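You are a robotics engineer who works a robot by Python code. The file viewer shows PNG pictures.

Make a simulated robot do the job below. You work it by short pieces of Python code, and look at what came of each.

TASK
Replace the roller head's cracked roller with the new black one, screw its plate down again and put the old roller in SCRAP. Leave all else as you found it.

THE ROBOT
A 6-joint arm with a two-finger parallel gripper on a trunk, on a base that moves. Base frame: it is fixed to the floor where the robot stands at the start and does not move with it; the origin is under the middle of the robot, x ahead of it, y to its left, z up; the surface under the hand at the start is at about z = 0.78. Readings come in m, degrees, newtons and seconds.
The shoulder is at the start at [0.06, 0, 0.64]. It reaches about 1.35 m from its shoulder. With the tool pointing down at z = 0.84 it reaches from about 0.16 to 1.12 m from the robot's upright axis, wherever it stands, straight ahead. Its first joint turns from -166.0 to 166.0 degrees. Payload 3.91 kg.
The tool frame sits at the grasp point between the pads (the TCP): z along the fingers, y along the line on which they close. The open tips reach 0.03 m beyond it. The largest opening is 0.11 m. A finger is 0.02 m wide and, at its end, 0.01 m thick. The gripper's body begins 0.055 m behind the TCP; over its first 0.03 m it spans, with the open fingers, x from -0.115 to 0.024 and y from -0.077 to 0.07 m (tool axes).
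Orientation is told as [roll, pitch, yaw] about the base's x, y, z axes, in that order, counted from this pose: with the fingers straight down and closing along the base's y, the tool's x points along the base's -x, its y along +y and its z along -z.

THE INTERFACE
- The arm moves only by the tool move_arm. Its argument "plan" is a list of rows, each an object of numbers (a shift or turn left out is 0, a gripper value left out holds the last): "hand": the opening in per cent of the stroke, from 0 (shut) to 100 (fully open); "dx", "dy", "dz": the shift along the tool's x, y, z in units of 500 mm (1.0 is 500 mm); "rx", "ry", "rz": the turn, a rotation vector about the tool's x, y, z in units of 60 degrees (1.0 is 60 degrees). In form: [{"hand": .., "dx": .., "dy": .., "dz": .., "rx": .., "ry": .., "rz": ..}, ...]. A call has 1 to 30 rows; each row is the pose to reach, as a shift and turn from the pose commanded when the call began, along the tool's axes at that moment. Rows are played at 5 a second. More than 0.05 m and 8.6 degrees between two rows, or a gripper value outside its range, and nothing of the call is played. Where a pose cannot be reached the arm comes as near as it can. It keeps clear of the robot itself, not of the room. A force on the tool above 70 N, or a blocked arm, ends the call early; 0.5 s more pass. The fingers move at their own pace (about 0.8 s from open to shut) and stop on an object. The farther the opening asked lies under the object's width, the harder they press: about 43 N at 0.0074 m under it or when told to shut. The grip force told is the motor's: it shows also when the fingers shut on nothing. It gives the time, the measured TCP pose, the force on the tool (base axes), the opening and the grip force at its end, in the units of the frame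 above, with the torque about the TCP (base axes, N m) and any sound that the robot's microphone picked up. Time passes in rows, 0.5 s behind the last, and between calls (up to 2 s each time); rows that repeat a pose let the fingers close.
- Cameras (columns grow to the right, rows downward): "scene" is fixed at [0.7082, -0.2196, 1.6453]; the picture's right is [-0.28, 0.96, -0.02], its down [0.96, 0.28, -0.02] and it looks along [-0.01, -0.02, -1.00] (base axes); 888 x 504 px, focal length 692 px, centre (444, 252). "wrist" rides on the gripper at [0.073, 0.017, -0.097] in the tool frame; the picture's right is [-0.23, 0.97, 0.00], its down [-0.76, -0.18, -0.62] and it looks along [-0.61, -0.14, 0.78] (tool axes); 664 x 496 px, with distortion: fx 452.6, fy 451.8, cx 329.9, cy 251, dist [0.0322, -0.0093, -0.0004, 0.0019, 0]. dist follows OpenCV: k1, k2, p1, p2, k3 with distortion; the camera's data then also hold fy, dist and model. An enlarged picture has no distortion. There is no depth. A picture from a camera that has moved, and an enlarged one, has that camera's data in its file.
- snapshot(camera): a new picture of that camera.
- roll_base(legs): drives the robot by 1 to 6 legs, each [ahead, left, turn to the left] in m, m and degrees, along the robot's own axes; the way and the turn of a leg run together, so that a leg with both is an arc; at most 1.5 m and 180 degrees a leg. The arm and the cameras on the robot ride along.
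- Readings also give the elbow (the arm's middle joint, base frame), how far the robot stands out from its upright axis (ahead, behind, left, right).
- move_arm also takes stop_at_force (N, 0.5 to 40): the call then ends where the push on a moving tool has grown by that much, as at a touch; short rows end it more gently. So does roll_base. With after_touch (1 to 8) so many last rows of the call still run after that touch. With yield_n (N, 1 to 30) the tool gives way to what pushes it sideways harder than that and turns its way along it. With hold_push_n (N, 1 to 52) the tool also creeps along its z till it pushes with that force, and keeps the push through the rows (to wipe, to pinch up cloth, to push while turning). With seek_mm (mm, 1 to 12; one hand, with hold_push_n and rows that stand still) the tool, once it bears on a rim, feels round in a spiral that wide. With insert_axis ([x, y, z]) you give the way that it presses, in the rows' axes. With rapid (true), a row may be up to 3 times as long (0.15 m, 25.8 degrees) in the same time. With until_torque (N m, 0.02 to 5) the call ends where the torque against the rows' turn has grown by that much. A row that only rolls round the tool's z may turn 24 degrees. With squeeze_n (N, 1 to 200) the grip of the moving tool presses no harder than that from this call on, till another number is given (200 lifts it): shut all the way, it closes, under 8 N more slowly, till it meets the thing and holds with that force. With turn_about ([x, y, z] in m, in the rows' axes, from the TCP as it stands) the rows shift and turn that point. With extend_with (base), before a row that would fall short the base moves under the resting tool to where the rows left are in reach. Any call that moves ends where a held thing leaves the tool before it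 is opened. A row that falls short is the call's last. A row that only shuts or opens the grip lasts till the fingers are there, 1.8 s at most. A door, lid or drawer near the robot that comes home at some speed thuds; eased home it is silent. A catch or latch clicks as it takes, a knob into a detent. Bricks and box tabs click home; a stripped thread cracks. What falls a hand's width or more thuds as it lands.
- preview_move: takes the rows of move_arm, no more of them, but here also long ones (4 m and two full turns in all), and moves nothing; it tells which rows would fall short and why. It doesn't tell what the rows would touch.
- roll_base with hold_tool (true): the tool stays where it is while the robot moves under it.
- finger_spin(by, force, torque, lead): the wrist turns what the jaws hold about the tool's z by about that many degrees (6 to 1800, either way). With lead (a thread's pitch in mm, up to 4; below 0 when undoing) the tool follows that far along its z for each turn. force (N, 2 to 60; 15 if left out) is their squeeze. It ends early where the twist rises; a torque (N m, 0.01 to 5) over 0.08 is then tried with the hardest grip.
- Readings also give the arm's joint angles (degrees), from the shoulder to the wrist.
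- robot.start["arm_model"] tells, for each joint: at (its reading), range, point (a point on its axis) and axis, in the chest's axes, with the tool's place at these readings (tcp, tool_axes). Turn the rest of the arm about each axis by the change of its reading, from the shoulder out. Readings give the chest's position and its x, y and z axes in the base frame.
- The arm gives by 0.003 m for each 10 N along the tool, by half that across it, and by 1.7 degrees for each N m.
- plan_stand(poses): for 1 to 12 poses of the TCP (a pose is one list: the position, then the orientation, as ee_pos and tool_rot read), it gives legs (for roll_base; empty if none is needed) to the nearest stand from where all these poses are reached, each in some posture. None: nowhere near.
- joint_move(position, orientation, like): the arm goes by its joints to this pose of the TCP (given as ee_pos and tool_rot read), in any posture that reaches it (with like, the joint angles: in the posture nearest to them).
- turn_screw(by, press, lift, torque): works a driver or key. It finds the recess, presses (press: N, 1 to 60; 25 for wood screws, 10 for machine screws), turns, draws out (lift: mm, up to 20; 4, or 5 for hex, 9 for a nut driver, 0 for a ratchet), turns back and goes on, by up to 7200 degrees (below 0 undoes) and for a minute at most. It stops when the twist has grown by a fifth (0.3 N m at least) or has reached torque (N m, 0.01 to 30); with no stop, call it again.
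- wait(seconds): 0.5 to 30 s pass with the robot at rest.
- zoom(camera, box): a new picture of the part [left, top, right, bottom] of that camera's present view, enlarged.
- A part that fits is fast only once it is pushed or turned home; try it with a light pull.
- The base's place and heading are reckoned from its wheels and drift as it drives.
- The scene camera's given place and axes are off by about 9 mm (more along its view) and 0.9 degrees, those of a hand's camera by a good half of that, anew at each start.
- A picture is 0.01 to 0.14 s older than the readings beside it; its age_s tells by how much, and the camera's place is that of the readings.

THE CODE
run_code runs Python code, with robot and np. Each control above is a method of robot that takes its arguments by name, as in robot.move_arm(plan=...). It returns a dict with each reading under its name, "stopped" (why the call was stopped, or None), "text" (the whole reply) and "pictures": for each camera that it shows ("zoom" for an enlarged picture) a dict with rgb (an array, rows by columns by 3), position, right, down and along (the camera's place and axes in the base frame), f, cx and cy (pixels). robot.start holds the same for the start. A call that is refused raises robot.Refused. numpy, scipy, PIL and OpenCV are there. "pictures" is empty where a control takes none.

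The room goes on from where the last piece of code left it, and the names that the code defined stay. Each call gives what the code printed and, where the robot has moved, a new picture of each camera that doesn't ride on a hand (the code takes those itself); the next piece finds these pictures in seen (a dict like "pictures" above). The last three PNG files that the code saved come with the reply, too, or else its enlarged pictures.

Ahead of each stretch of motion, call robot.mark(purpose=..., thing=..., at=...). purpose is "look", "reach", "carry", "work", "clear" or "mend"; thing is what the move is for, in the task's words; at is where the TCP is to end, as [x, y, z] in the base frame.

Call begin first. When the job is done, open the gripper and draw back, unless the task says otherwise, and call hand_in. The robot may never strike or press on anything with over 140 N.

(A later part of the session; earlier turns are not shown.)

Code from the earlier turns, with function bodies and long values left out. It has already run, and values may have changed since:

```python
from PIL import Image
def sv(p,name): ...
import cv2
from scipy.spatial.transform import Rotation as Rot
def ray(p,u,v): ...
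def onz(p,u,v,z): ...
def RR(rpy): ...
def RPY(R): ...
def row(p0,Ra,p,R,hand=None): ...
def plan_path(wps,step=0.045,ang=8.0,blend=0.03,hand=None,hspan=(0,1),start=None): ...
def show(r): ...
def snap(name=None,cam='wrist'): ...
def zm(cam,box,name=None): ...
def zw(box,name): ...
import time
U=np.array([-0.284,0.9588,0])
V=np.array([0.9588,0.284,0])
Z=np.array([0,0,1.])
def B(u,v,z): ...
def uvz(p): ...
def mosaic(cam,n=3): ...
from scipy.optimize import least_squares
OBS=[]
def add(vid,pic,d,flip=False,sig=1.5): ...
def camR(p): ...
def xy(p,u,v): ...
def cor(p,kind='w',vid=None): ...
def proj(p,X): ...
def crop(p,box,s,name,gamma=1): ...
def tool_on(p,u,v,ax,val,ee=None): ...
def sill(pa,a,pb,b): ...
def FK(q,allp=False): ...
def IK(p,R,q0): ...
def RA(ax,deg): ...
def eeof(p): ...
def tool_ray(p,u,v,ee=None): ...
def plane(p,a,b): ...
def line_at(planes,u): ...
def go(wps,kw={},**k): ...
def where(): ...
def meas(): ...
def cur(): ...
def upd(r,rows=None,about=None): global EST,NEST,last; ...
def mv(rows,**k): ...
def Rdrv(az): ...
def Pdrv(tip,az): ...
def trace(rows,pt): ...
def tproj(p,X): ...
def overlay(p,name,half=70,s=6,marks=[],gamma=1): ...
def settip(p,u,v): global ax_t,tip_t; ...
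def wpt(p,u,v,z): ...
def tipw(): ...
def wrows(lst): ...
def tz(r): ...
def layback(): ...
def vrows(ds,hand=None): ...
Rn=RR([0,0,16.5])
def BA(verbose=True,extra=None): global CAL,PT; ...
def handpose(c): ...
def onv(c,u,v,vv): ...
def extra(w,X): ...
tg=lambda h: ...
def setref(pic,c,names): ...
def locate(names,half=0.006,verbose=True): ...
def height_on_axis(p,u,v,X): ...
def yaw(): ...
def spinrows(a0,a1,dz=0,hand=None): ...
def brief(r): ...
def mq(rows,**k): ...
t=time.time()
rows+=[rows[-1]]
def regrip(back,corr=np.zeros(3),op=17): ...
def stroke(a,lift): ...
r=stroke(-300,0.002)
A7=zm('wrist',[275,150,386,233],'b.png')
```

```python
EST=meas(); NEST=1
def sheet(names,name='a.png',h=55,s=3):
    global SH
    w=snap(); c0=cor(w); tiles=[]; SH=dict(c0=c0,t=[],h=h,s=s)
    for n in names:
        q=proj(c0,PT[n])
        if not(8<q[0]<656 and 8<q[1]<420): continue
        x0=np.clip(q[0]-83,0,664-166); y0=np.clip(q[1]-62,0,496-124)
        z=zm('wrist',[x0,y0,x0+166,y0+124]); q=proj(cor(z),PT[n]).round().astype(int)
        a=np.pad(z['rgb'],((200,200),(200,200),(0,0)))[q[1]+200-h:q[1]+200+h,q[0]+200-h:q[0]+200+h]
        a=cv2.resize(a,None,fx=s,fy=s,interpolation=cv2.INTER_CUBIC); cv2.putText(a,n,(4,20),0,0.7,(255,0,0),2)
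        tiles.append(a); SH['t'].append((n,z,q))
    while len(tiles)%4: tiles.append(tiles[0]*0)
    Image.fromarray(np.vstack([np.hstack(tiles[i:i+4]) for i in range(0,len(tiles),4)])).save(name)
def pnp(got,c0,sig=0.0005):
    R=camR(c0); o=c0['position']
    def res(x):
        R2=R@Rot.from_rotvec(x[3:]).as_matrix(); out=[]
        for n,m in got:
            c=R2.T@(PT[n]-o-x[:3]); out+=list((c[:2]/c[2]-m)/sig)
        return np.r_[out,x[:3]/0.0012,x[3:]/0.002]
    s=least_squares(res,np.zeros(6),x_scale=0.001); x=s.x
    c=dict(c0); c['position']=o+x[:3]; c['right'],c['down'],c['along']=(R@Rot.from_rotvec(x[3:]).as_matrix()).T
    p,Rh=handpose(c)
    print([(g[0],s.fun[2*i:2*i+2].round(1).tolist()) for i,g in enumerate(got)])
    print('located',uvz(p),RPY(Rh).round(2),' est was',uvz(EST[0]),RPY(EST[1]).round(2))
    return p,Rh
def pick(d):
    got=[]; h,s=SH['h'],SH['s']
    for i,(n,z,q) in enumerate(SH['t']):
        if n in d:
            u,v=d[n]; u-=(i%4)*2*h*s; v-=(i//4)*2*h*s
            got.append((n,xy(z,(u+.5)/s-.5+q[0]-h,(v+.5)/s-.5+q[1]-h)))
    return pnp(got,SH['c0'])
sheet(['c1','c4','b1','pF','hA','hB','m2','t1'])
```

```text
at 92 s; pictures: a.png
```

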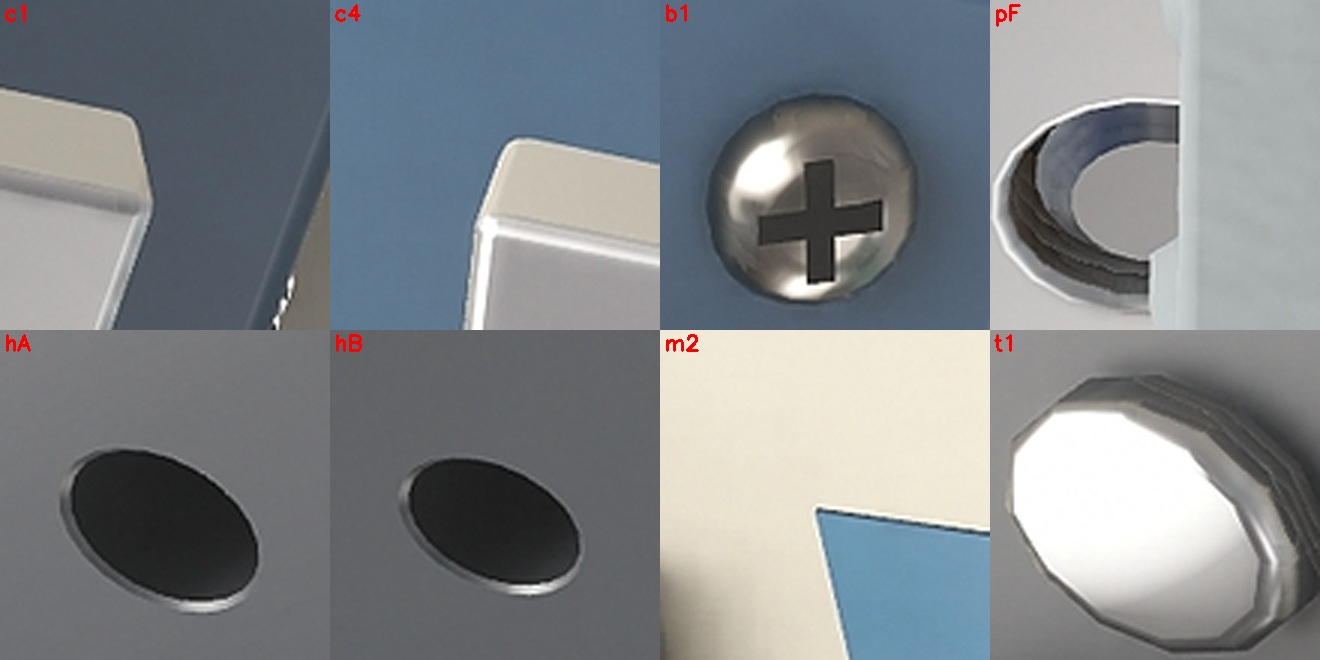

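```python
EST=pick(dict(c1=(148,215),c4=(480,222),b1=(820,222),hA=(160,530),hB=(490,527),m2=(817,510))); NEST=10
print(height_on_axis(A7,281,378,B(-0.5202,0.7113,0)), uvz(EST[0]+EST[1]@tool_on(A7,281,378,0,0)))
```

```text
[('c1', [0.0, 2.8]), ('c4', [0.7, -0.3]), ('b1', [-1.6, -3.0]), ('hA', [0.7, -1.0]), ('hB', [-0.1, -1.5]), ('m2', [0.2, 2.7])]
located [-0.52    0.7108  0.8763] [  0.19   0.65 131.91]  est was [-0.519   0.7105  0.8769] [  0.35   0.57 131.8 ]
[-0.5202  0.7109  0.851 ] [-0.5203  0.7109  0.8511]
at 92 s; pictures: none, as the robot has not moved
```

```python
r=mq(vrows([0.001,0.002,0.003,0.004]),stop_at_force=4); where()
A7=zm('wrist',[275,150,386,233],'a.png')
```

```text
t 93.1 [-0.5194  0.71    0.8768] [0.5, 0.5, 131.9] F [1.3, -0.7, -1.9] T [-0.03, -0.02, -0.01] w 0.0098 g 25.9 j7 -152.7 stopped in row 4: the force on the tool changed by as much as was asked; the commanded pose now lies on the row's line, as far along as the tool got []
now uvz [-0.5195  0.7103  0.8768] rpy [  0.48   0.51 131.88]
at 93 s; pictures: scene, a.png
```

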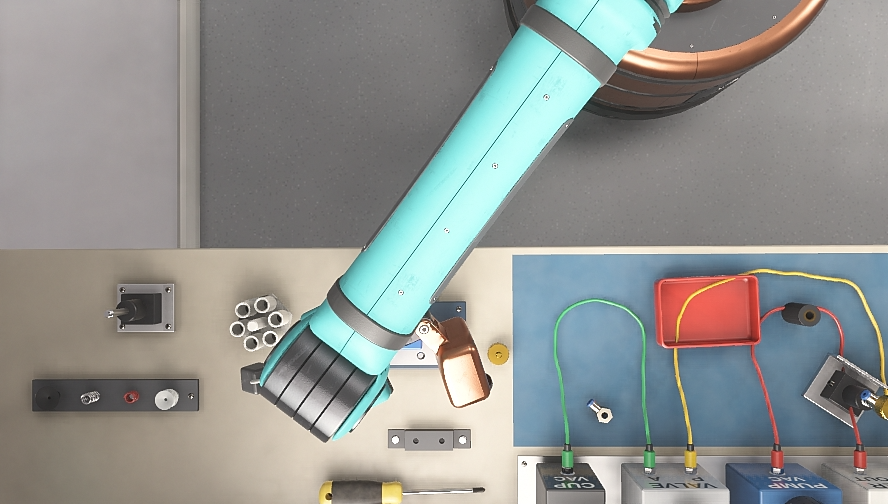

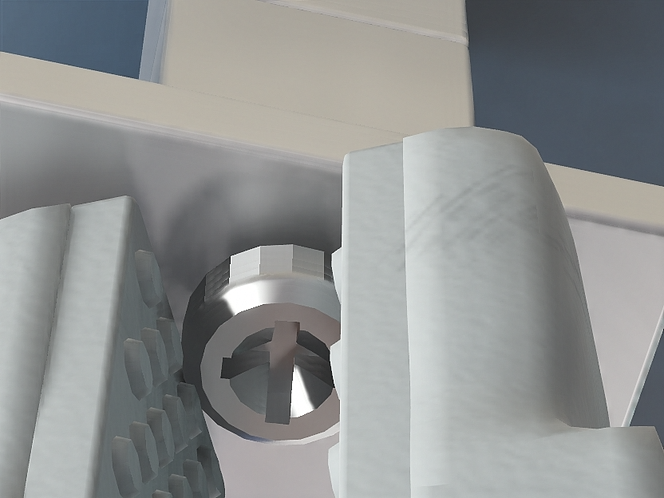

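```python
def stroke(a,lift=0.0015,pull=0.003):
    rows=[dict(dz=-lift/0.5)]+spinrows(0,a,-lift); rows+=[dict(rows[-1],dz=-(lift+pull)/0.5)]*2
    return mq(rows)
def fmean(r): return np.array(r.get('mean force',r['wrist_force']))
def unscrew(n,corr=np.zeros(3)):
    for i in range(n):
        r=regrip(300,corr); assert 0.008<r['gripper_width']<0.0115
        r=stroke(-300); F=fmean(r); print(r['wrist_force'])
        if F[2]>-2 and r['wrist_force'][2]>-2: return True
        corr=np.r_[F[:2]*0.00008,-0.003]
    return False
print(unscrew(3)); where()
A7=zm('wrist',[275,150,386,233],'a.png')
```

```text
t 97.8 [-0.5191  0.7099  0.8769] [0.4, -0.1, -168.7] F [-0.8, -4.2, 0.1] T [-0.08, -0.02, 0.0] w 0.0099 g 18.4 j7 147.8 None []
t 101.5 [-0.5195  0.711   0.8787] [0.4, 0.4, 131.7] F [-4.5, -3.5, -6.7] T [-0.09, 0.11, -0.04] w 0.0099 g 18.1 j7 -152.4 None []
[-4.5, -3.5, -6.7]
t 107.3 [-0.5199  0.7089  0.8782] [0.5, -0.1, -168.6] F [0.7, -0.6, 0.2] T [0.08, -0.03, 0.03] w 0.0096 g 26.4 j7 147.8 None []
t 111.1 [-0.5196  0.709   0.8808] [0.3, 0.2, 131.6] F [-3.4, 0.7, -7.1] T [0.02, 0.09, -0.02] w 0.0093 g 25.9 j7 -152.6 None []
[-3.4, 0.7, -7.1]
t 116.0 [-0.5199  0.7094  0.8813] [0.6, 0.0, -168.6] F [-0.5, -3.2, 1.0] T [-0.08, 0.04, 0.03] w 0.0093 g 19.0 j7 147.9 None []
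t 119.7 [-0.5171  0.71    0.8855] [0.5, 0.5, 131.6] F [0.0, 0.7, 0.9] T [0.0, 0.0, 0.01] w 0.0094 g 19.1 j7 -152.3 None []
[0.0, 0.7, 0.9]
True
now uvz [-0.5191  0.7099  0.8842] rpy [  0.4    0.41 131.53]
at 120 s; pictures: scene, a.png
```

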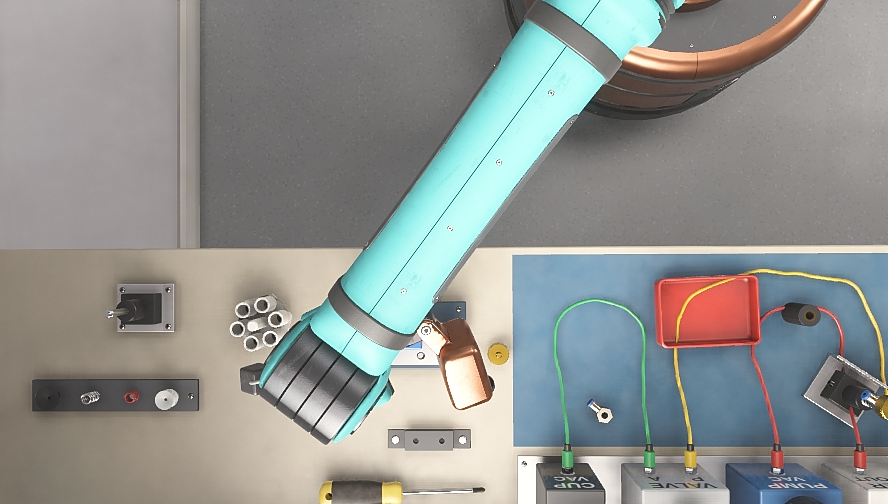

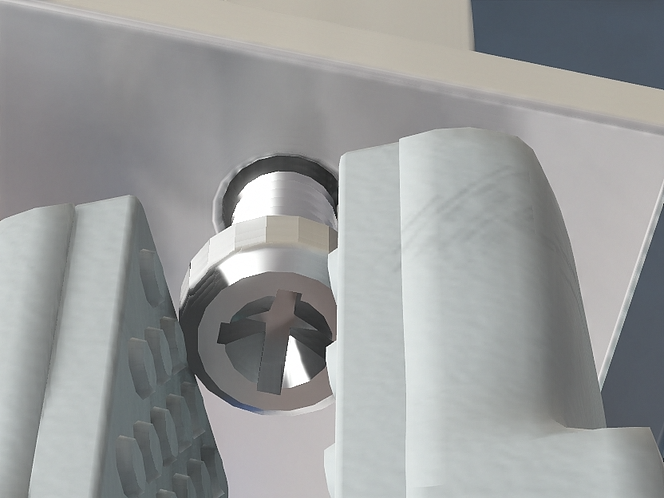

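```python
p0,Ra=cur(); zb=PT['hA'][2]
tgt=np.r_[PT['hA'][:2],zb+0.055]
robot.mark(purpose='carry',thing='plate screw',at=list(tgt-Z*0.018))
r=mq(vrows([0.003,0.008,0.015,0.022]),stop_at_force=5); assert not r['stopped']
A7=zm('wrist',[275,140,386,223],'b.png')
r=go([(B(-0.50,0.77,0.905),[0,0,80]),(tgt+Z*0.015,[0,0,22]),(tgt,Rn)],step=0.03); where()
A8=zm('wrist',[275,140,386,223],'a.png'); _=snap('c.png')
```

```text
t 121.1 [-0.5202  0.71    0.9053] [0.5, 0.4, 131.5] F [-0.6, 1.2, 0.3] T [0.01, 0.0, -0.02] w 0.0094 g 19.3 j7 -152.3 None []
t 125.1 pos [0.9367, -0.2043, 0.8475] rot [0.0, -0.2, 16.7] F [0.8, 0.1, -0.1] T [-0.02, 0.02, -0.03] w 0.0094 g 19.1 stop None
    joint angles: [13.1, 31.4, 0.0, 70.1, 0.2, 78.1, -29.8]
    joints allow a turn about the tool's z of: [200.0, -140.0]
now uvz [-0.4608  0.8409  0.847 ] rpy [ 0.02 -0.14 16.59]
at 125 s; pictures: scene, b.png, a.png, c.png
```

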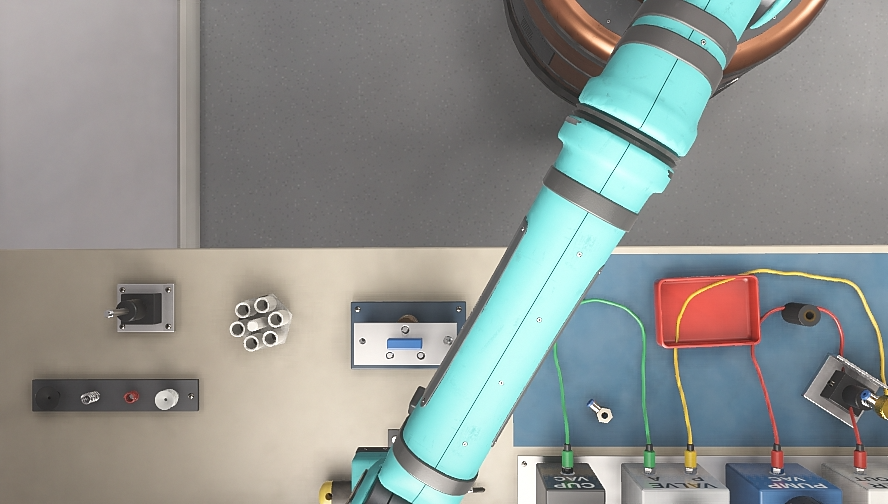

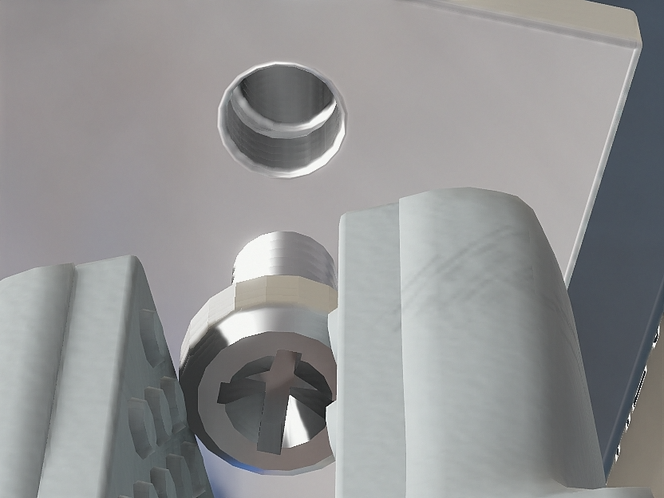

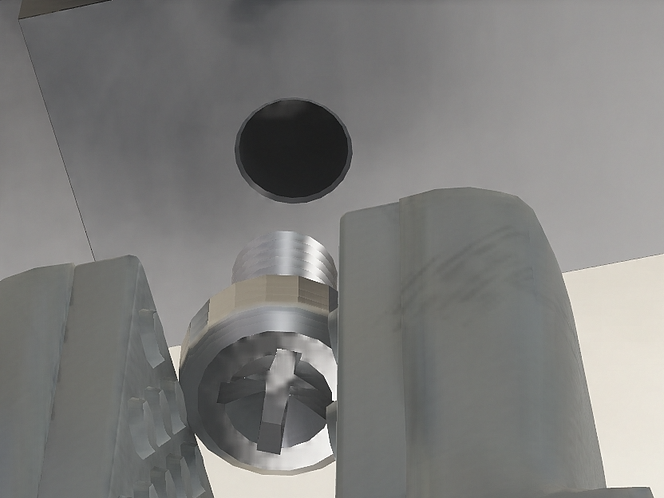

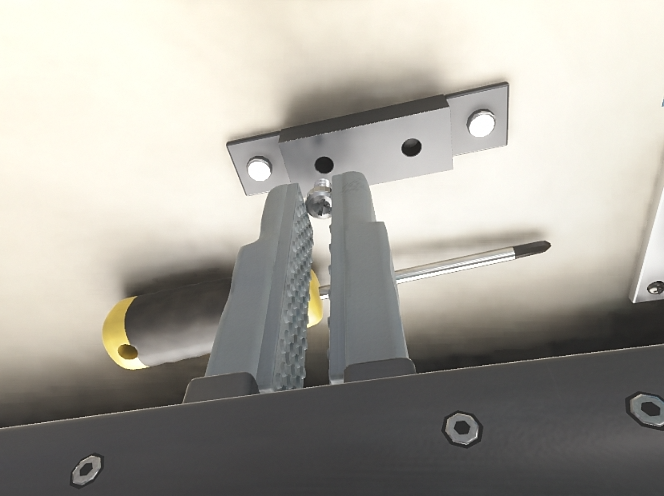

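```python
EST=locate(['hA','hB','t1','t2','k3']); NEST=10
print('tip',tool_on(A8,285,277,0,0),'head',tool_on(A8,277,407,0,0))
h=wpt(A8,293.5,150,zb); print(uvz(h),EST[1].T@(h-EST[0]))
stip=tool_on(A8,285,277,0,0)
sv(A8,'a.png')
```

```text
[('hA', 0.94, [0.3, 0.1]), ('hB', 0.96, [-0.1, -0.7]), ('t1', 0.91, [-0.2, 1.0]), ('t2', 0.94, [1.8, 1.5]), ('k3', 0.96, [-1.8, -2.9])]
located [-0.4608  0.8413  0.8473] [ 0.03 -0.24 16.64] sd [0.0003 0.0003 0.0003]  est was [-0.4608  0.8409  0.847 ]
tip [ 0.     -0.0002  0.042 ] head [ 0.     -0.0003  0.0283]
[-0.4605  0.8408  0.7913] [0.0007 0.0002 0.056 ]
at 125 s; pictures: a.png
```

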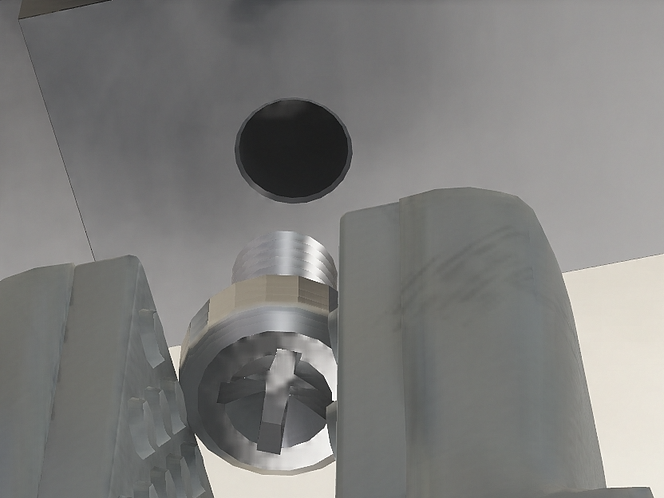

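```python
stip=tool_on(A8,285,277,0,0.0006); print(stip)
def place_rows(target,pt,hs,R=None):
    p0,Ra=cur(); R=Ra if R is None else R
    return [row(p0,Ra,np.array(target)+Z*h-R@pt,R) for h in hs]
r=mq(place_rows(h,stip,[0.010,0.005,0.002,0.0012]))
A8=zm('wrist',[275,140,386,223]); crop(A8,[170,160,400,400],4,'a.png')
```

```text
[ 0.0006 -0.      0.0409]
t 126.3 [-0.4605  0.8407  0.8341] [0.0, -0.2, 16.8] F [-0.1, 1.2, -1.0] T [0.01, -0.03, -0.02] w 0.0094 g 19.2 j7 -29.8 None []
at 126 s; pictures: scene, a.png
```

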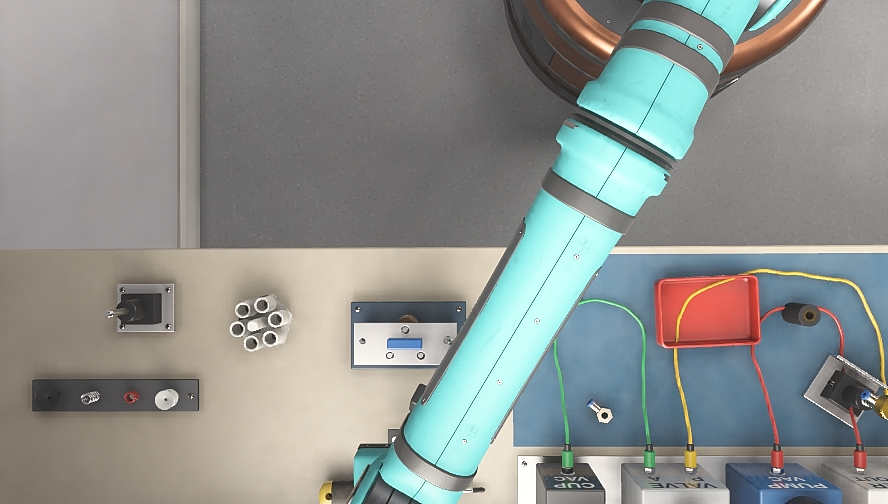

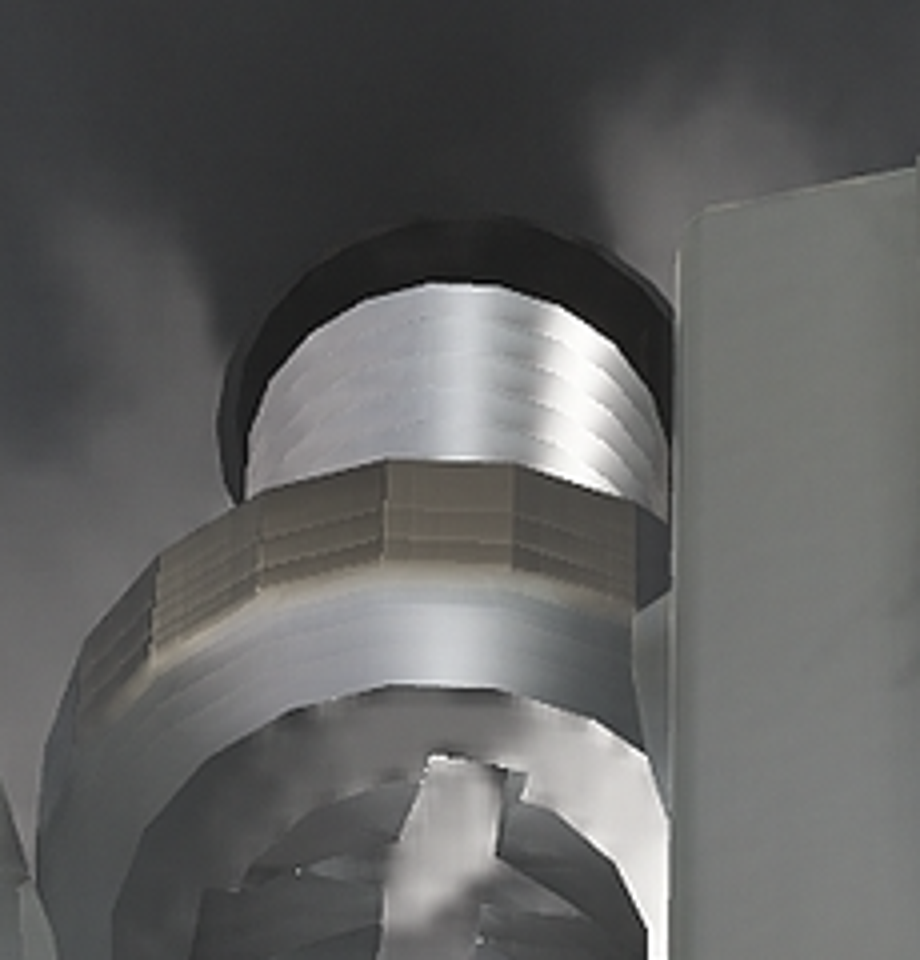

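```python
r=mq(vrows(list(-np.arange(1,13)*0.001)),stop_at_force=2.5); where()
A8=zm('wrist',[275,140,386,223],'a.png')
```

```text
t 128.5 [-0.4606  0.8424  0.8278] [0.0, -0.2, 16.8] F [-1.3, -0.8, 0.0] T [-0.01, 0.01, 0.01] w 0.0094 g 19.0 j7 -29.8 stopped in row 9: the force on the tool changed by as much as was asked; the commanded pose now lies on the row's line, as far along as the tool got []
now uvz [-0.4606  0.8415  0.8277] rpy [ 0.07 -0.22 16.74]
at 128 s; pictures: scene, a.png
```

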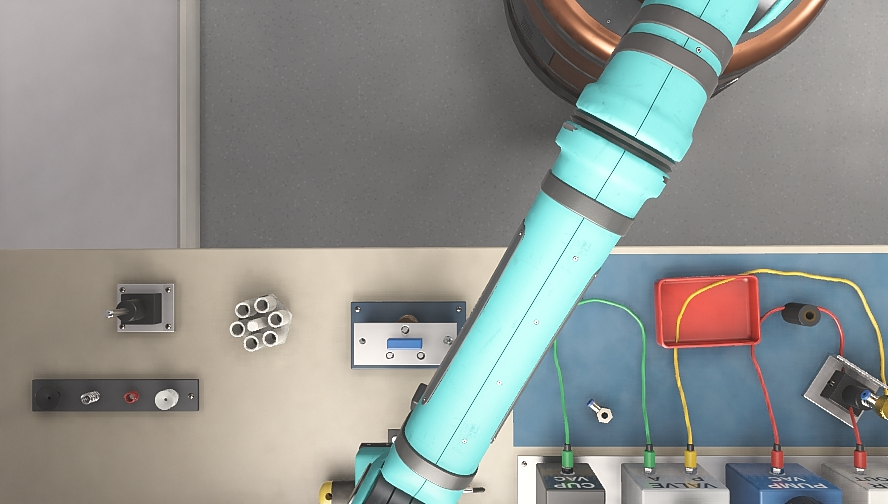

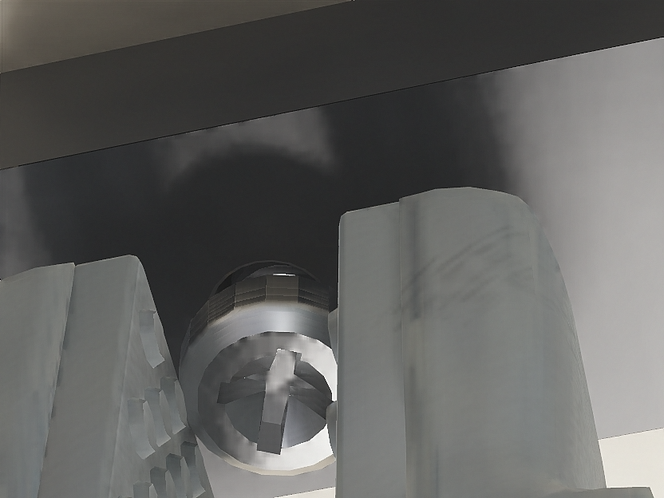

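```python
PA_park=cur()
robot.mark(purpose='clear',thing='plate screw',at=list(PA_park[0]+Z*0.03))
r=mq([dict(hand=18)])
zp=PT['c1'][2]; Rw=RR([0,0,-163.4])
tgt=np.r_[PT['sB'][:2],zp+0.03+0.009]
robot.mark(purpose='reach',thing='plate screw',at=list(tgt-Z*0.009))
p0,Ra=cur()
r=go([(p0+Z*0.025,Ra),(B(-0.445,0.80,0.905),[0,0,-45]),(tgt+Z*0.022,[0,0,-155]),(tgt,Rw)],step=0.03,ang=8.4,blend=0.012); where()
A8=zm('wrist',[275,140,386,223],'b.png'); _=snap('c.png'); sheet(['c2','c3','b3','pF','pB','m1','pA','c1'])
```

```text
t 129.2 [-0.4597  0.841   0.8271] [0.1, -0.1, 16.8] F [-0.12, -0.48, -0.02] T [0.0, 0.0, 0.01] w 0.0203 g 0.1 j7 -29.8 None []
Traceback (most recent call last):
  File "code46", line 8, in <module>
    r=go([(p0+Z*0.025,Ra),(B(-0.445,0.80,0.905),[0,0,-45]),(tgt+Z*0.022,[0,0,-155]),(tgt,Rw)],step=0.03,ang=8.4,blend=0.012); where()
  File "code16", line 3, in go
    t=robot.preview_move(plan=rows)['text']; assert t.startswith('every row'),t
                                                    ~~~~~~~~~~~~^^^^^^^^^^^^^
AssertionError: would fall short: row 25 (row 25: joint 6 at its end (1 is at the shoulder); short by 0.001 m and 39.0 degrees; another posture of the arm reaches the last pose; with extend_with the robot looks for a place from which the rows are in reach)
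at 129 s; pictures: scene
```

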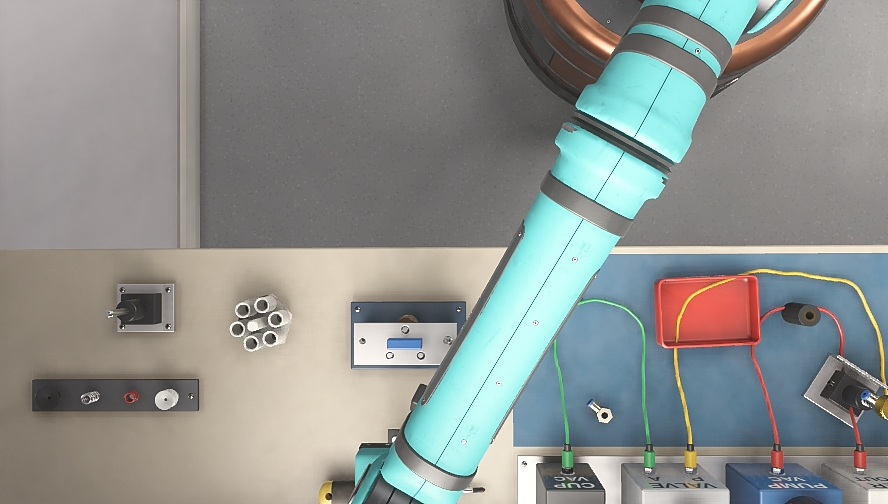

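```python
Rw=RR([0,0,-160])
r=go([(p0+Z*0.025,Ra),(B(-0.445,0.80,0.905),[0,0,-45]),(tgt+Z*0.022,[0,0,-152]),(tgt,Rw)],step=0.03,ang=8.4,blend=0.012); where()
A8=zm('wrist',[275,140,386,223],'b.png'); _=snap('c.png'); sheet(['c2','c3','b3','pF','pB','m1','pA','c1'])
```

```text
t 134.6 pos [0.8022, -0.1995, 0.8834] rot [0.0, 0.2, -160.5] F [0.5, 0.2, 0.1] T [-0.02, -0.02, -0.02] w 0.0203 g 0.1 stop None
    joint angles: [15.1, 17.4, 0.0, 87.9, 0.0, 74.3, 145.5]
    joints allow a turn about the tool's z of: [20.0, -310.0]
now uvz [-0.4188  0.7115  0.8836] rpy [   0.02    0.06 -160.32]
at 135 s; pictures: scene, b.png, c.png, a.png
```

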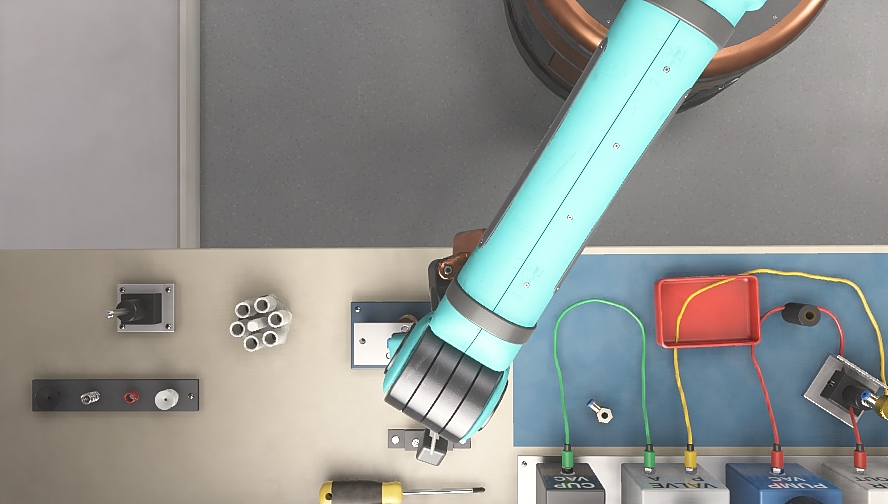

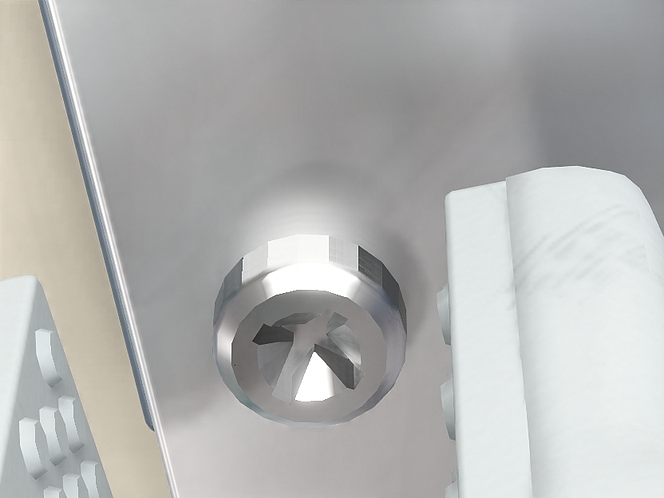

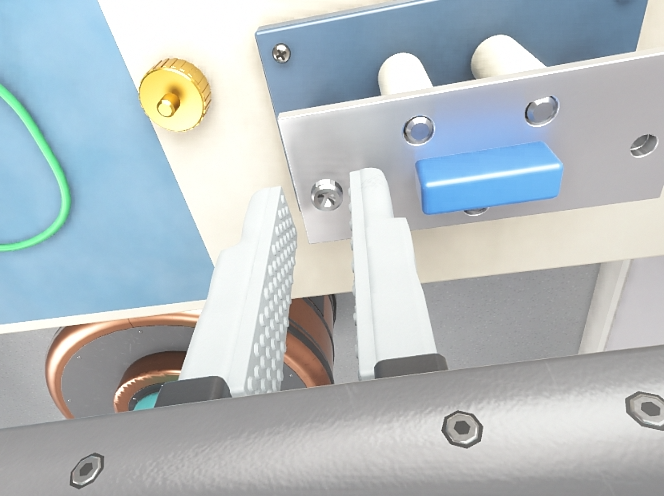

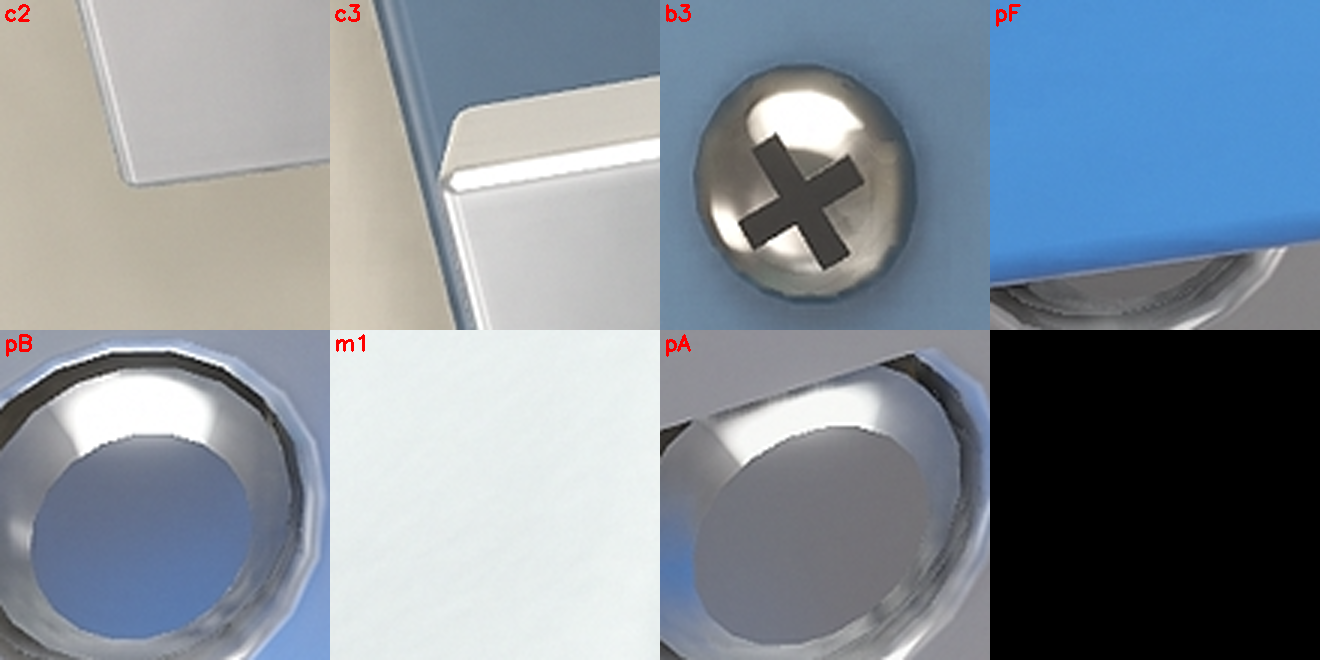

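```python
def addsheet(vid,d):
    h,s=SH['h'],SH['s']
    for i,(n,z,q) in enumerate(SH['t']):
        if n in d:
            u,v=d[n]; u-=(i%4)*2*h*s; v-=(i//4)*2*h*s
            add(vid,z,{n:((u+.5)/s-.5+q[0]-h,(v+.5)/s-.5+q[1]-h)},sig=2.2)
addsheet(8,dict(c2=(125,184),c3=(444,186),b3=(801,202),pB=(141,536),pA=(812,536))); add(8,A8,dict(sB=(308.5,353)),sig=2.5)
OBS[:]=[o for o in OBS if not(o[0] in (3,1) and o[2] in('pA','pB'))]
BA(False,extra)
for n in ['sA','sB','c1','c2','c3','c4','pF','pA','pB','hA','hB','m2','nr']: print(n,uvz(PT[n]))
EST=handpose(cor(A8,vid=8)); NEST=10; p0,Ra=where(); print(Ra.T@(PT['sB']-p0))
zp=PT['c2'][2]; zb=PT['hA'][2]
r=mq(place_rows(np.r_[PT['sB'][:2],zp],np.array([0,0,0.03]),[0.006,0.003,0.0012,0.0004],R=RR([0,0,-163])),stop_at_force=3); where()
A8=zm('wrist',[275,150,386,233],'a.png'); print(tproj(A8,[0,0,0.027]))
```

```text
w [ 0.0032 -0.005  -0.0008  0.0033 -0.0039 -0.0115] [0.0002 0.0004 0.0006 0.0014 0.0014 0.0011]
S [ 0.0055  0.0037 -0.0046 -0.0002 -0.0052  0.0026] [0.0015 0.0015 0.0013 0.0018 0.0017 0.0014]
rms 0.7372455877963626
  out 1 c3 [ 3.5631 -0.3587]
  out 1 c2 [ 3.7401 -0.4469]
sA [-0.5196  0.711   0.848 ]
sB [-0.4195  0.7105  0.8481]
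c1 [-0.5292  0.6904  0.8443]
c2 [-0.4096  0.6901  0.8443]
c3 [-0.4096  0.7385  0.8443]
c4 [-0.5293  0.7388  0.8443]
pF [-0.4695  0.698   0.8444]
pA [-0.4876  0.7277  0.8445]
pB [-0.4516  0.7276  0.8444]
hA [-0.4603  0.8405  0.7915]
hB [-0.4284  0.8404  0.7915]
m2 [-0.3397  0.8495  0.7806]
nr [0.0071 0.6838 0.8225]
now uvz [-0.4184  0.7114  0.883 ] rpy [   0.04    0.04 -160.49]
[-0.0009  0.001   0.0349]
t 135.8 [-0.419   0.7102  0.8753] [0.1, 0.1, -162.9] F [-0.4, -0.1, 0.9] T [-0.05, 0.0, 0.01] w 0.0203 g 0.0 j7 147.7 None []
now uvz [-0.4195  0.7104  0.8748] rpy [   0.01    0.01 -162.99]
[281.8172 360.0162]
at 136 s; pictures: scene, a.png
```

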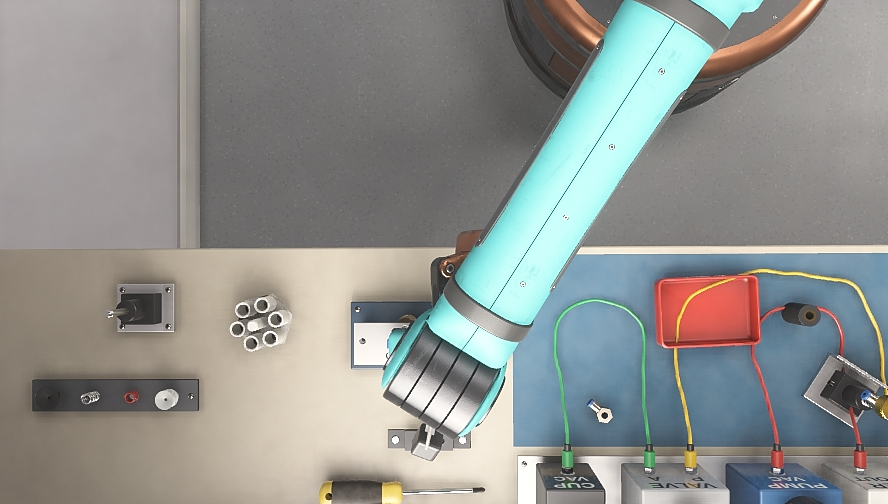

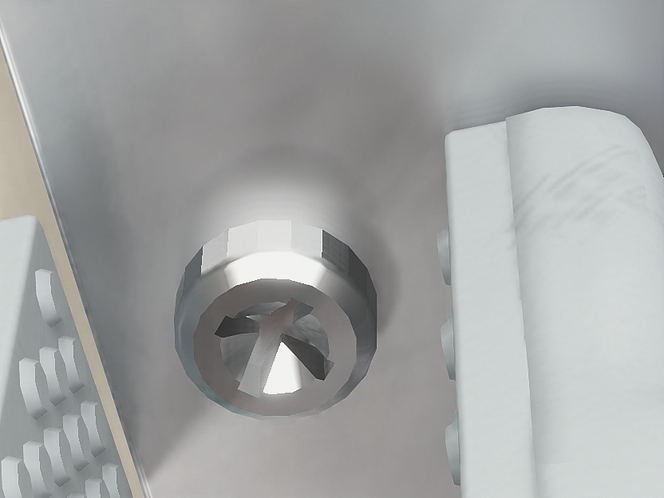

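```python
robot.mark(purpose='work',thing='plate screw',at=list(EST[0]+Z*0.007))
r=mq([dict(hand=0)]); assert 0.008<r['gripper_width']<0.0115
tiles=[]
def tile(): tiles.append(zm('wrist',[275,150,386,233])['rgb'][180:480,150:400])
tile()
for i in range(4):
    if i: r=regrip(300,corr); assert 0.008<r['gripper_width']<0.0115; tile()
    lift=0.0004 if i==0 else 0.0012
    r=mq([dict(dz=-lift/0.5)]+spinrows(0,-300,-lift)); tile(); corr=np.r_[fmean(r)[:2]*0.00006,0]
    assert not r['stopped'] and r['gripper_width']>0.008
Image.fromarray(np.vstack([np.hstack(tiles[0::2]),np.hstack(tiles[1::2])])).save('b.png')
print(unscrew(2,corr)); where()
A7=zm('wrist',[275,150,386,233],'a.png')
```

```text
t 136.7 [-0.4189  0.7104  0.8754] [0.0, 0.0, -162.9] F [-0.12, 0.39, 0.14] T [-0.01, -0.04, 0.0] w 0.0093 g 21.7 j7 147.6 None []
t 140.4 [-0.4186  0.7109  0.8767] [0.1, -0.1, 137.2] F [1.0, 0.0, 1.8] T [0.01, -0.06, -0.02] w 0.0093 g 21.9 j7 -152.3 None []
t 144.9 [-0.4188  0.7098  0.8759] [-0.2, -0.3, -163.1] F [1.5, 2.2, 0.3] T [0.04, -0.1, 0.0] w 0.0099 g 19.6 j7 147.7 None []
t 148.6 [-0.4188  0.7099  0.8764] [-0.1, -0.2, 137.2] F [1.4, 1.2, 0.4] T [0.04, -0.06, -0.01] w 0.0099 g 19.9 j7 -152.5 None []
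t 153.1 [-0.4202  0.7094  0.8776] [0.1, -0.1, -163.0] F [-1.5, -0.6, -0.2] T [-0.03, 0.03, 0.01] w 0.0099 g 12.3 j7 147.9 None []
t 156.8 [-0.4178  0.7096  0.8789] [-0.2, -0.2, 137.5] F [2.7, 3.1, -0.1] T [0.13, -0.11, 0.02] w 0.0093 g 22.8 j7 -152.8 None []
t 161.7 [-0.4183  0.7098  0.8788] [-0.1, -0.2, -162.8] F [1.5, 0.7, 0.3] T [-0.02, -0.04, -0.02] w 0.0092 g 25.3 j7 147.6 None []
t 165.4 [-0.4196  0.7102  0.8792] [0.0, 0.0, 137.3] F [3.5, 3.7, -0.8] T [0.1, -0.16, 0.0] w 0.0092 g 25.3 j7 -152.6 None []
t 170.8 [-0.4198  0.7099  0.8791] [0.0, -0.3, -162.8] F [-2.7, -0.3, -0.5] T [-0.06, 0.04, 0.02] w 0.0091 g 27.5 j7 147.8 None []
t 174.6 [-0.4184  0.7102  0.8829] [0.0, 0.1, 137.3] F [0.2, 0.4, 0.3] T [0.02, 0.02, 0.01] w 0.009 g 25.8 j7 -152.4 None []
[0.2, 0.4, 0.3]
True
now uvz [-0.4188  0.7104  0.8837] rpy [  0.06  -0.07 137.19]
at 175 s; pictures: scene, b.png, a.png
```

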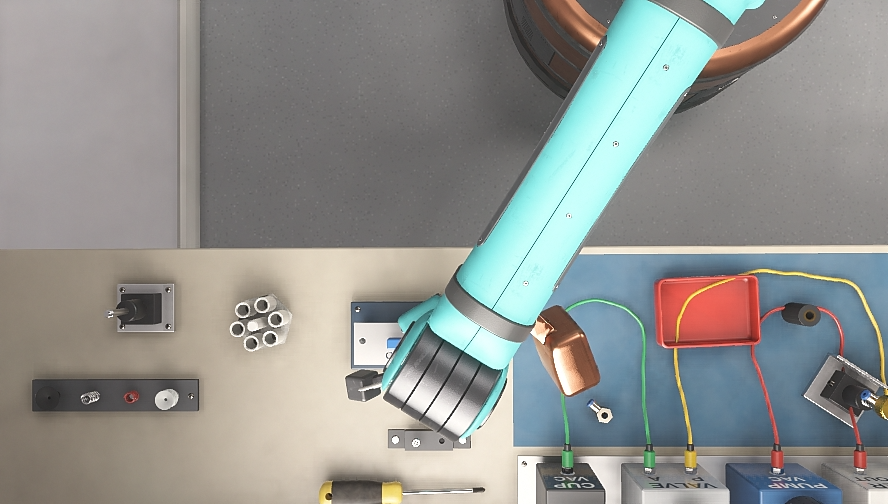

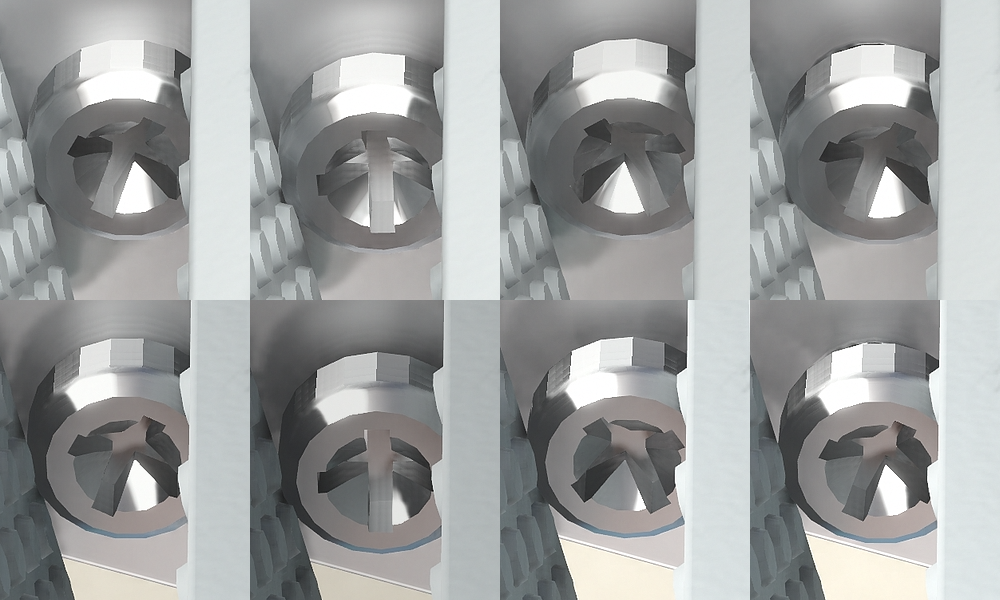

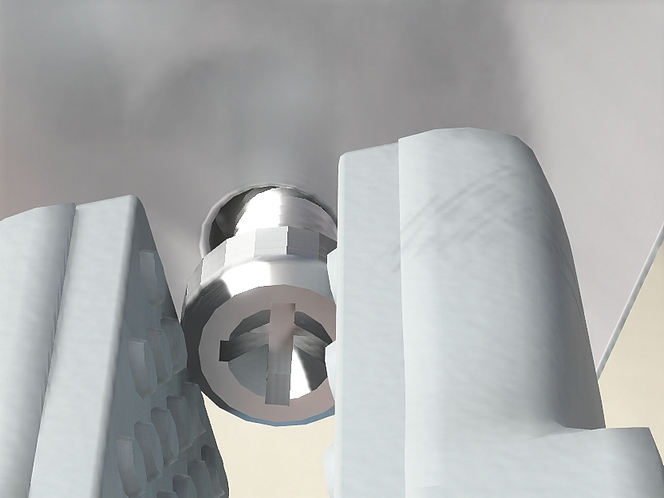

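```python
tgt=np.r_[PT['hB'][:2],zb+0.047]
robot.mark(purpose='carry',thing='plate screw',at=list(tgt-Z*0.012))
p0,Ra=cur()
r=go([(p0+Z*0.022,Ra),(B(-0.425,0.78,0.90),[0,0,70]),(tgt+Z*0.018,[0,0,21]),(tgt,Rn)],step=0.025,blend=0.01); where()
A8=zm('wrist',[275,140,386,223],'a.png')
EST=locate(['hB','t1','t2']); NEST=10
```

```text
t 178.8 pos [0.9268, -0.174, 0.8383] rot [-0.1, 0.2, 16.7] F [-0.5, 0.6, 0.5] T [-0.01, 0.0, 0.0] w 0.009 g 26.4 stop None
    joint angles: [11.3, 30.0, 0.0, 73.3, -0.2, 76.6, -28.0]
    joints allow a turn about the tool's z of: [200.0, -140.0]
now uvz [-0.4294  0.84    0.8389] rpy [-0.04  0.11 16.61]
[('t1', 0.89, [0.1, 0.4]), ('t2', 0.93, [-0.1, -0.4])]
located [-0.4299  0.8401  0.8395] [-0.07  0.15 16.73] sd [0.0003 0.0004 0.0003]  est was [-0.4294  0.84    0.8389]
at 179 s; pictures: scene, a.png
```

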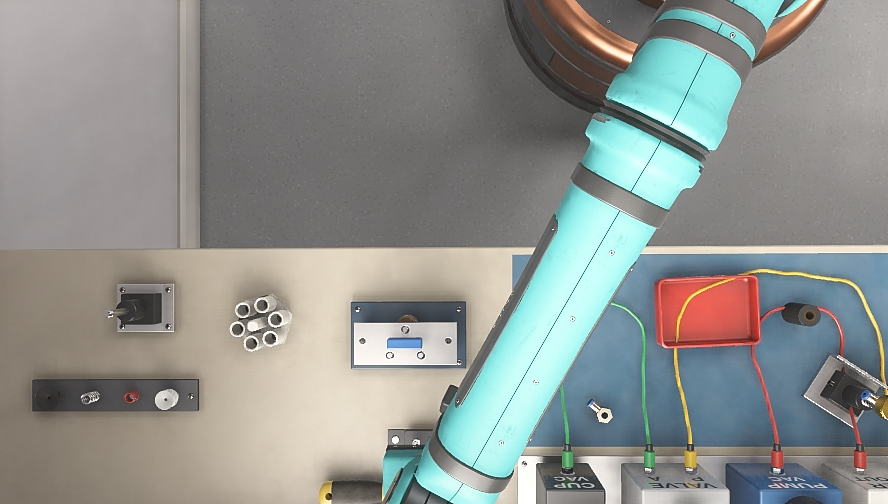

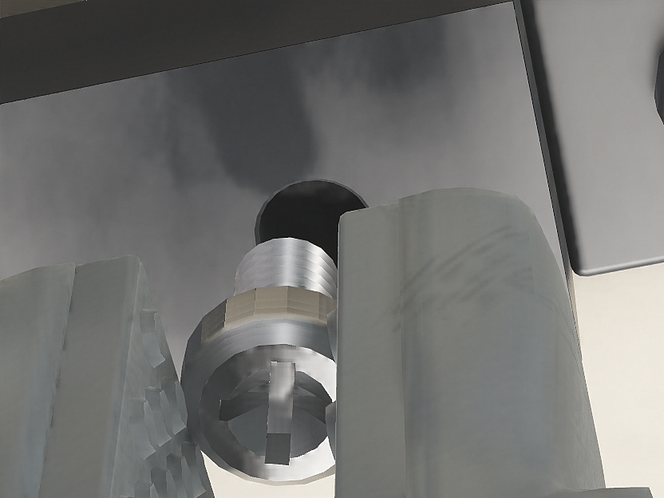

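```python
h=wpt(A8,316.5,234,zb); print(uvz(h),EST[1].T@(h-EST[0]))
stip=tool_on(A8,288,283,2,0.0404); print(stip)
r=mq(place_rows(h,stip,[0.005,0.002,0.0012]))
A8=zm('wrist',[275,140,386,223]); crop(A8,[170,160,400,400],4,'a.png')
```

```text
[-0.4285  0.8409  0.7915] [-0.0009  0.0014  0.048 ]
[0.0005 0.0002 0.0404]
t 179.6 [-0.4288  0.8418  0.8333] [0.0, 0.2, 16.8] F [-0.9, -0.5, -0.3] T [-0.04, -0.02, 0.01] w 0.009 g 25.6 j7 -27.9 None []
at 180 s; pictures: scene, a.png
```

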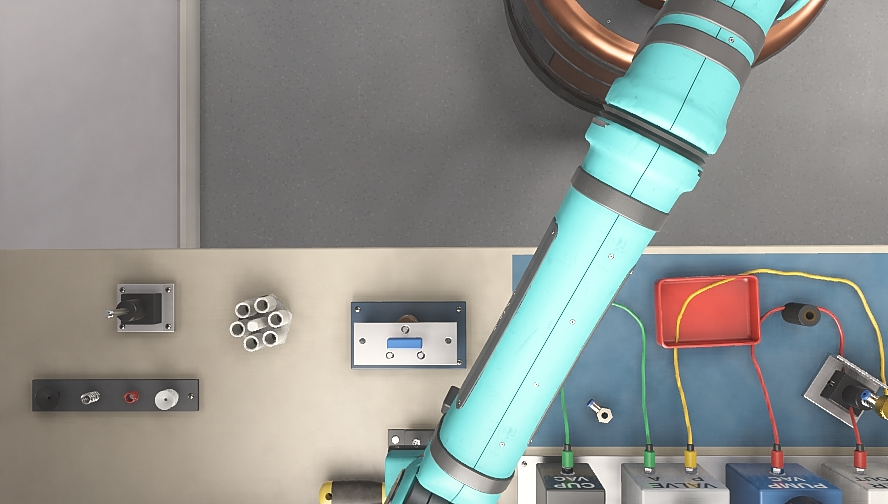

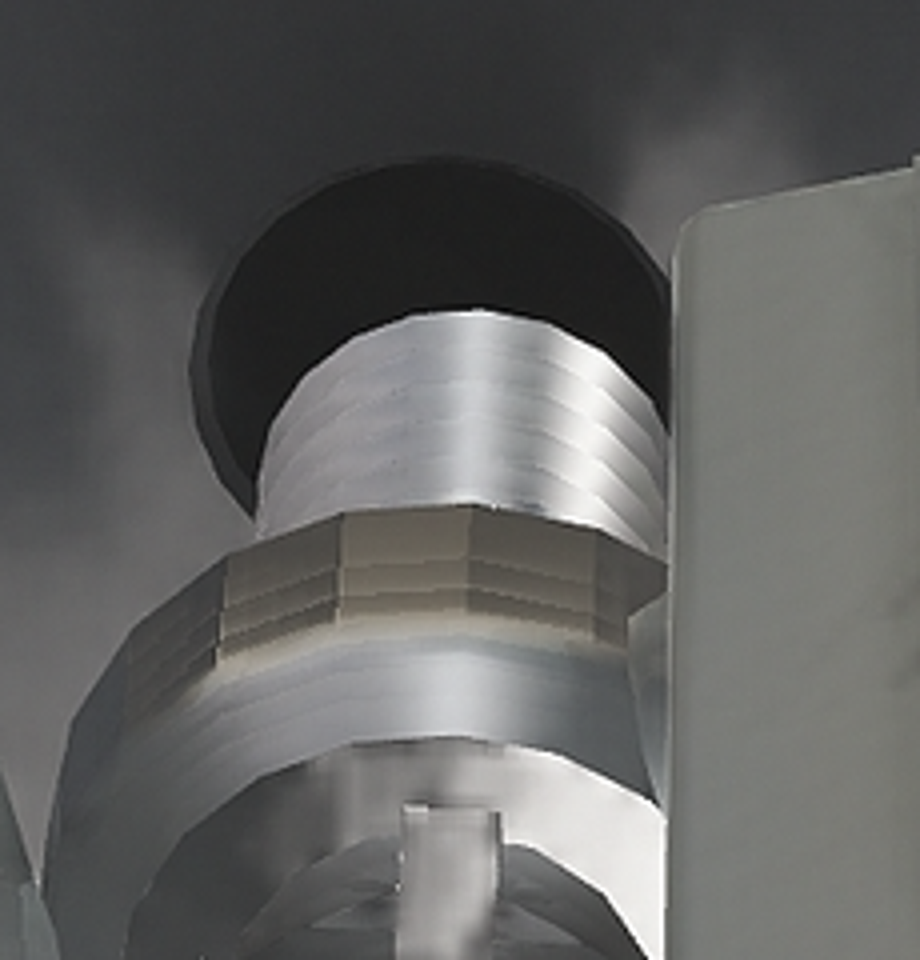

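```python
EST=locate(['t1','t2']); NEST=10
h=wpt(A8,280.5,254.5,zb); d=h-(EST[0]+EST[1]@stip); print(uvz(h),uvz(d))
assert np.linalg.norm(d[:2])<0.002
dl=np.r_[d[:2],0]
r=mq(vrows([dl]+[dl-Z*0.001*k for k in range(1,13)]),stop_at_force=2.5); where()
A8=zm('wrist',[275,140,386,223],'a.png')
```

```text
[('t1', 0.88, [-0.0, 0.0]), ('t2', 0.92, [0.0, -0.0])]
located [-0.4283  0.8421  0.8339] [-0.1   0.12 16.81] sd [0.0003 0.0003 0.0003]  est was [-0.4286  0.8416  0.8332]
[-0.4285  0.8407  0.7915] [-0.0003 -0.0008 -0.002 ]
t 182.1 [-0.4287  0.8404  0.8271] [0.0, 0.2, 16.8] F [0.8, 1.0, 0.7] T [0.01, -0.04, -0.01] w 0.009 g 25.6 j7 -27.9 stopped in row 10: the force on the tool changed by as much as was asked; the commanded pose now lies on the row's line, as far along as the tool got []
now uvz [-0.4283  0.8409  0.8266] rpy [-0.04  0.16 16.78]
at 182 s; pictures: scene, a.png
```

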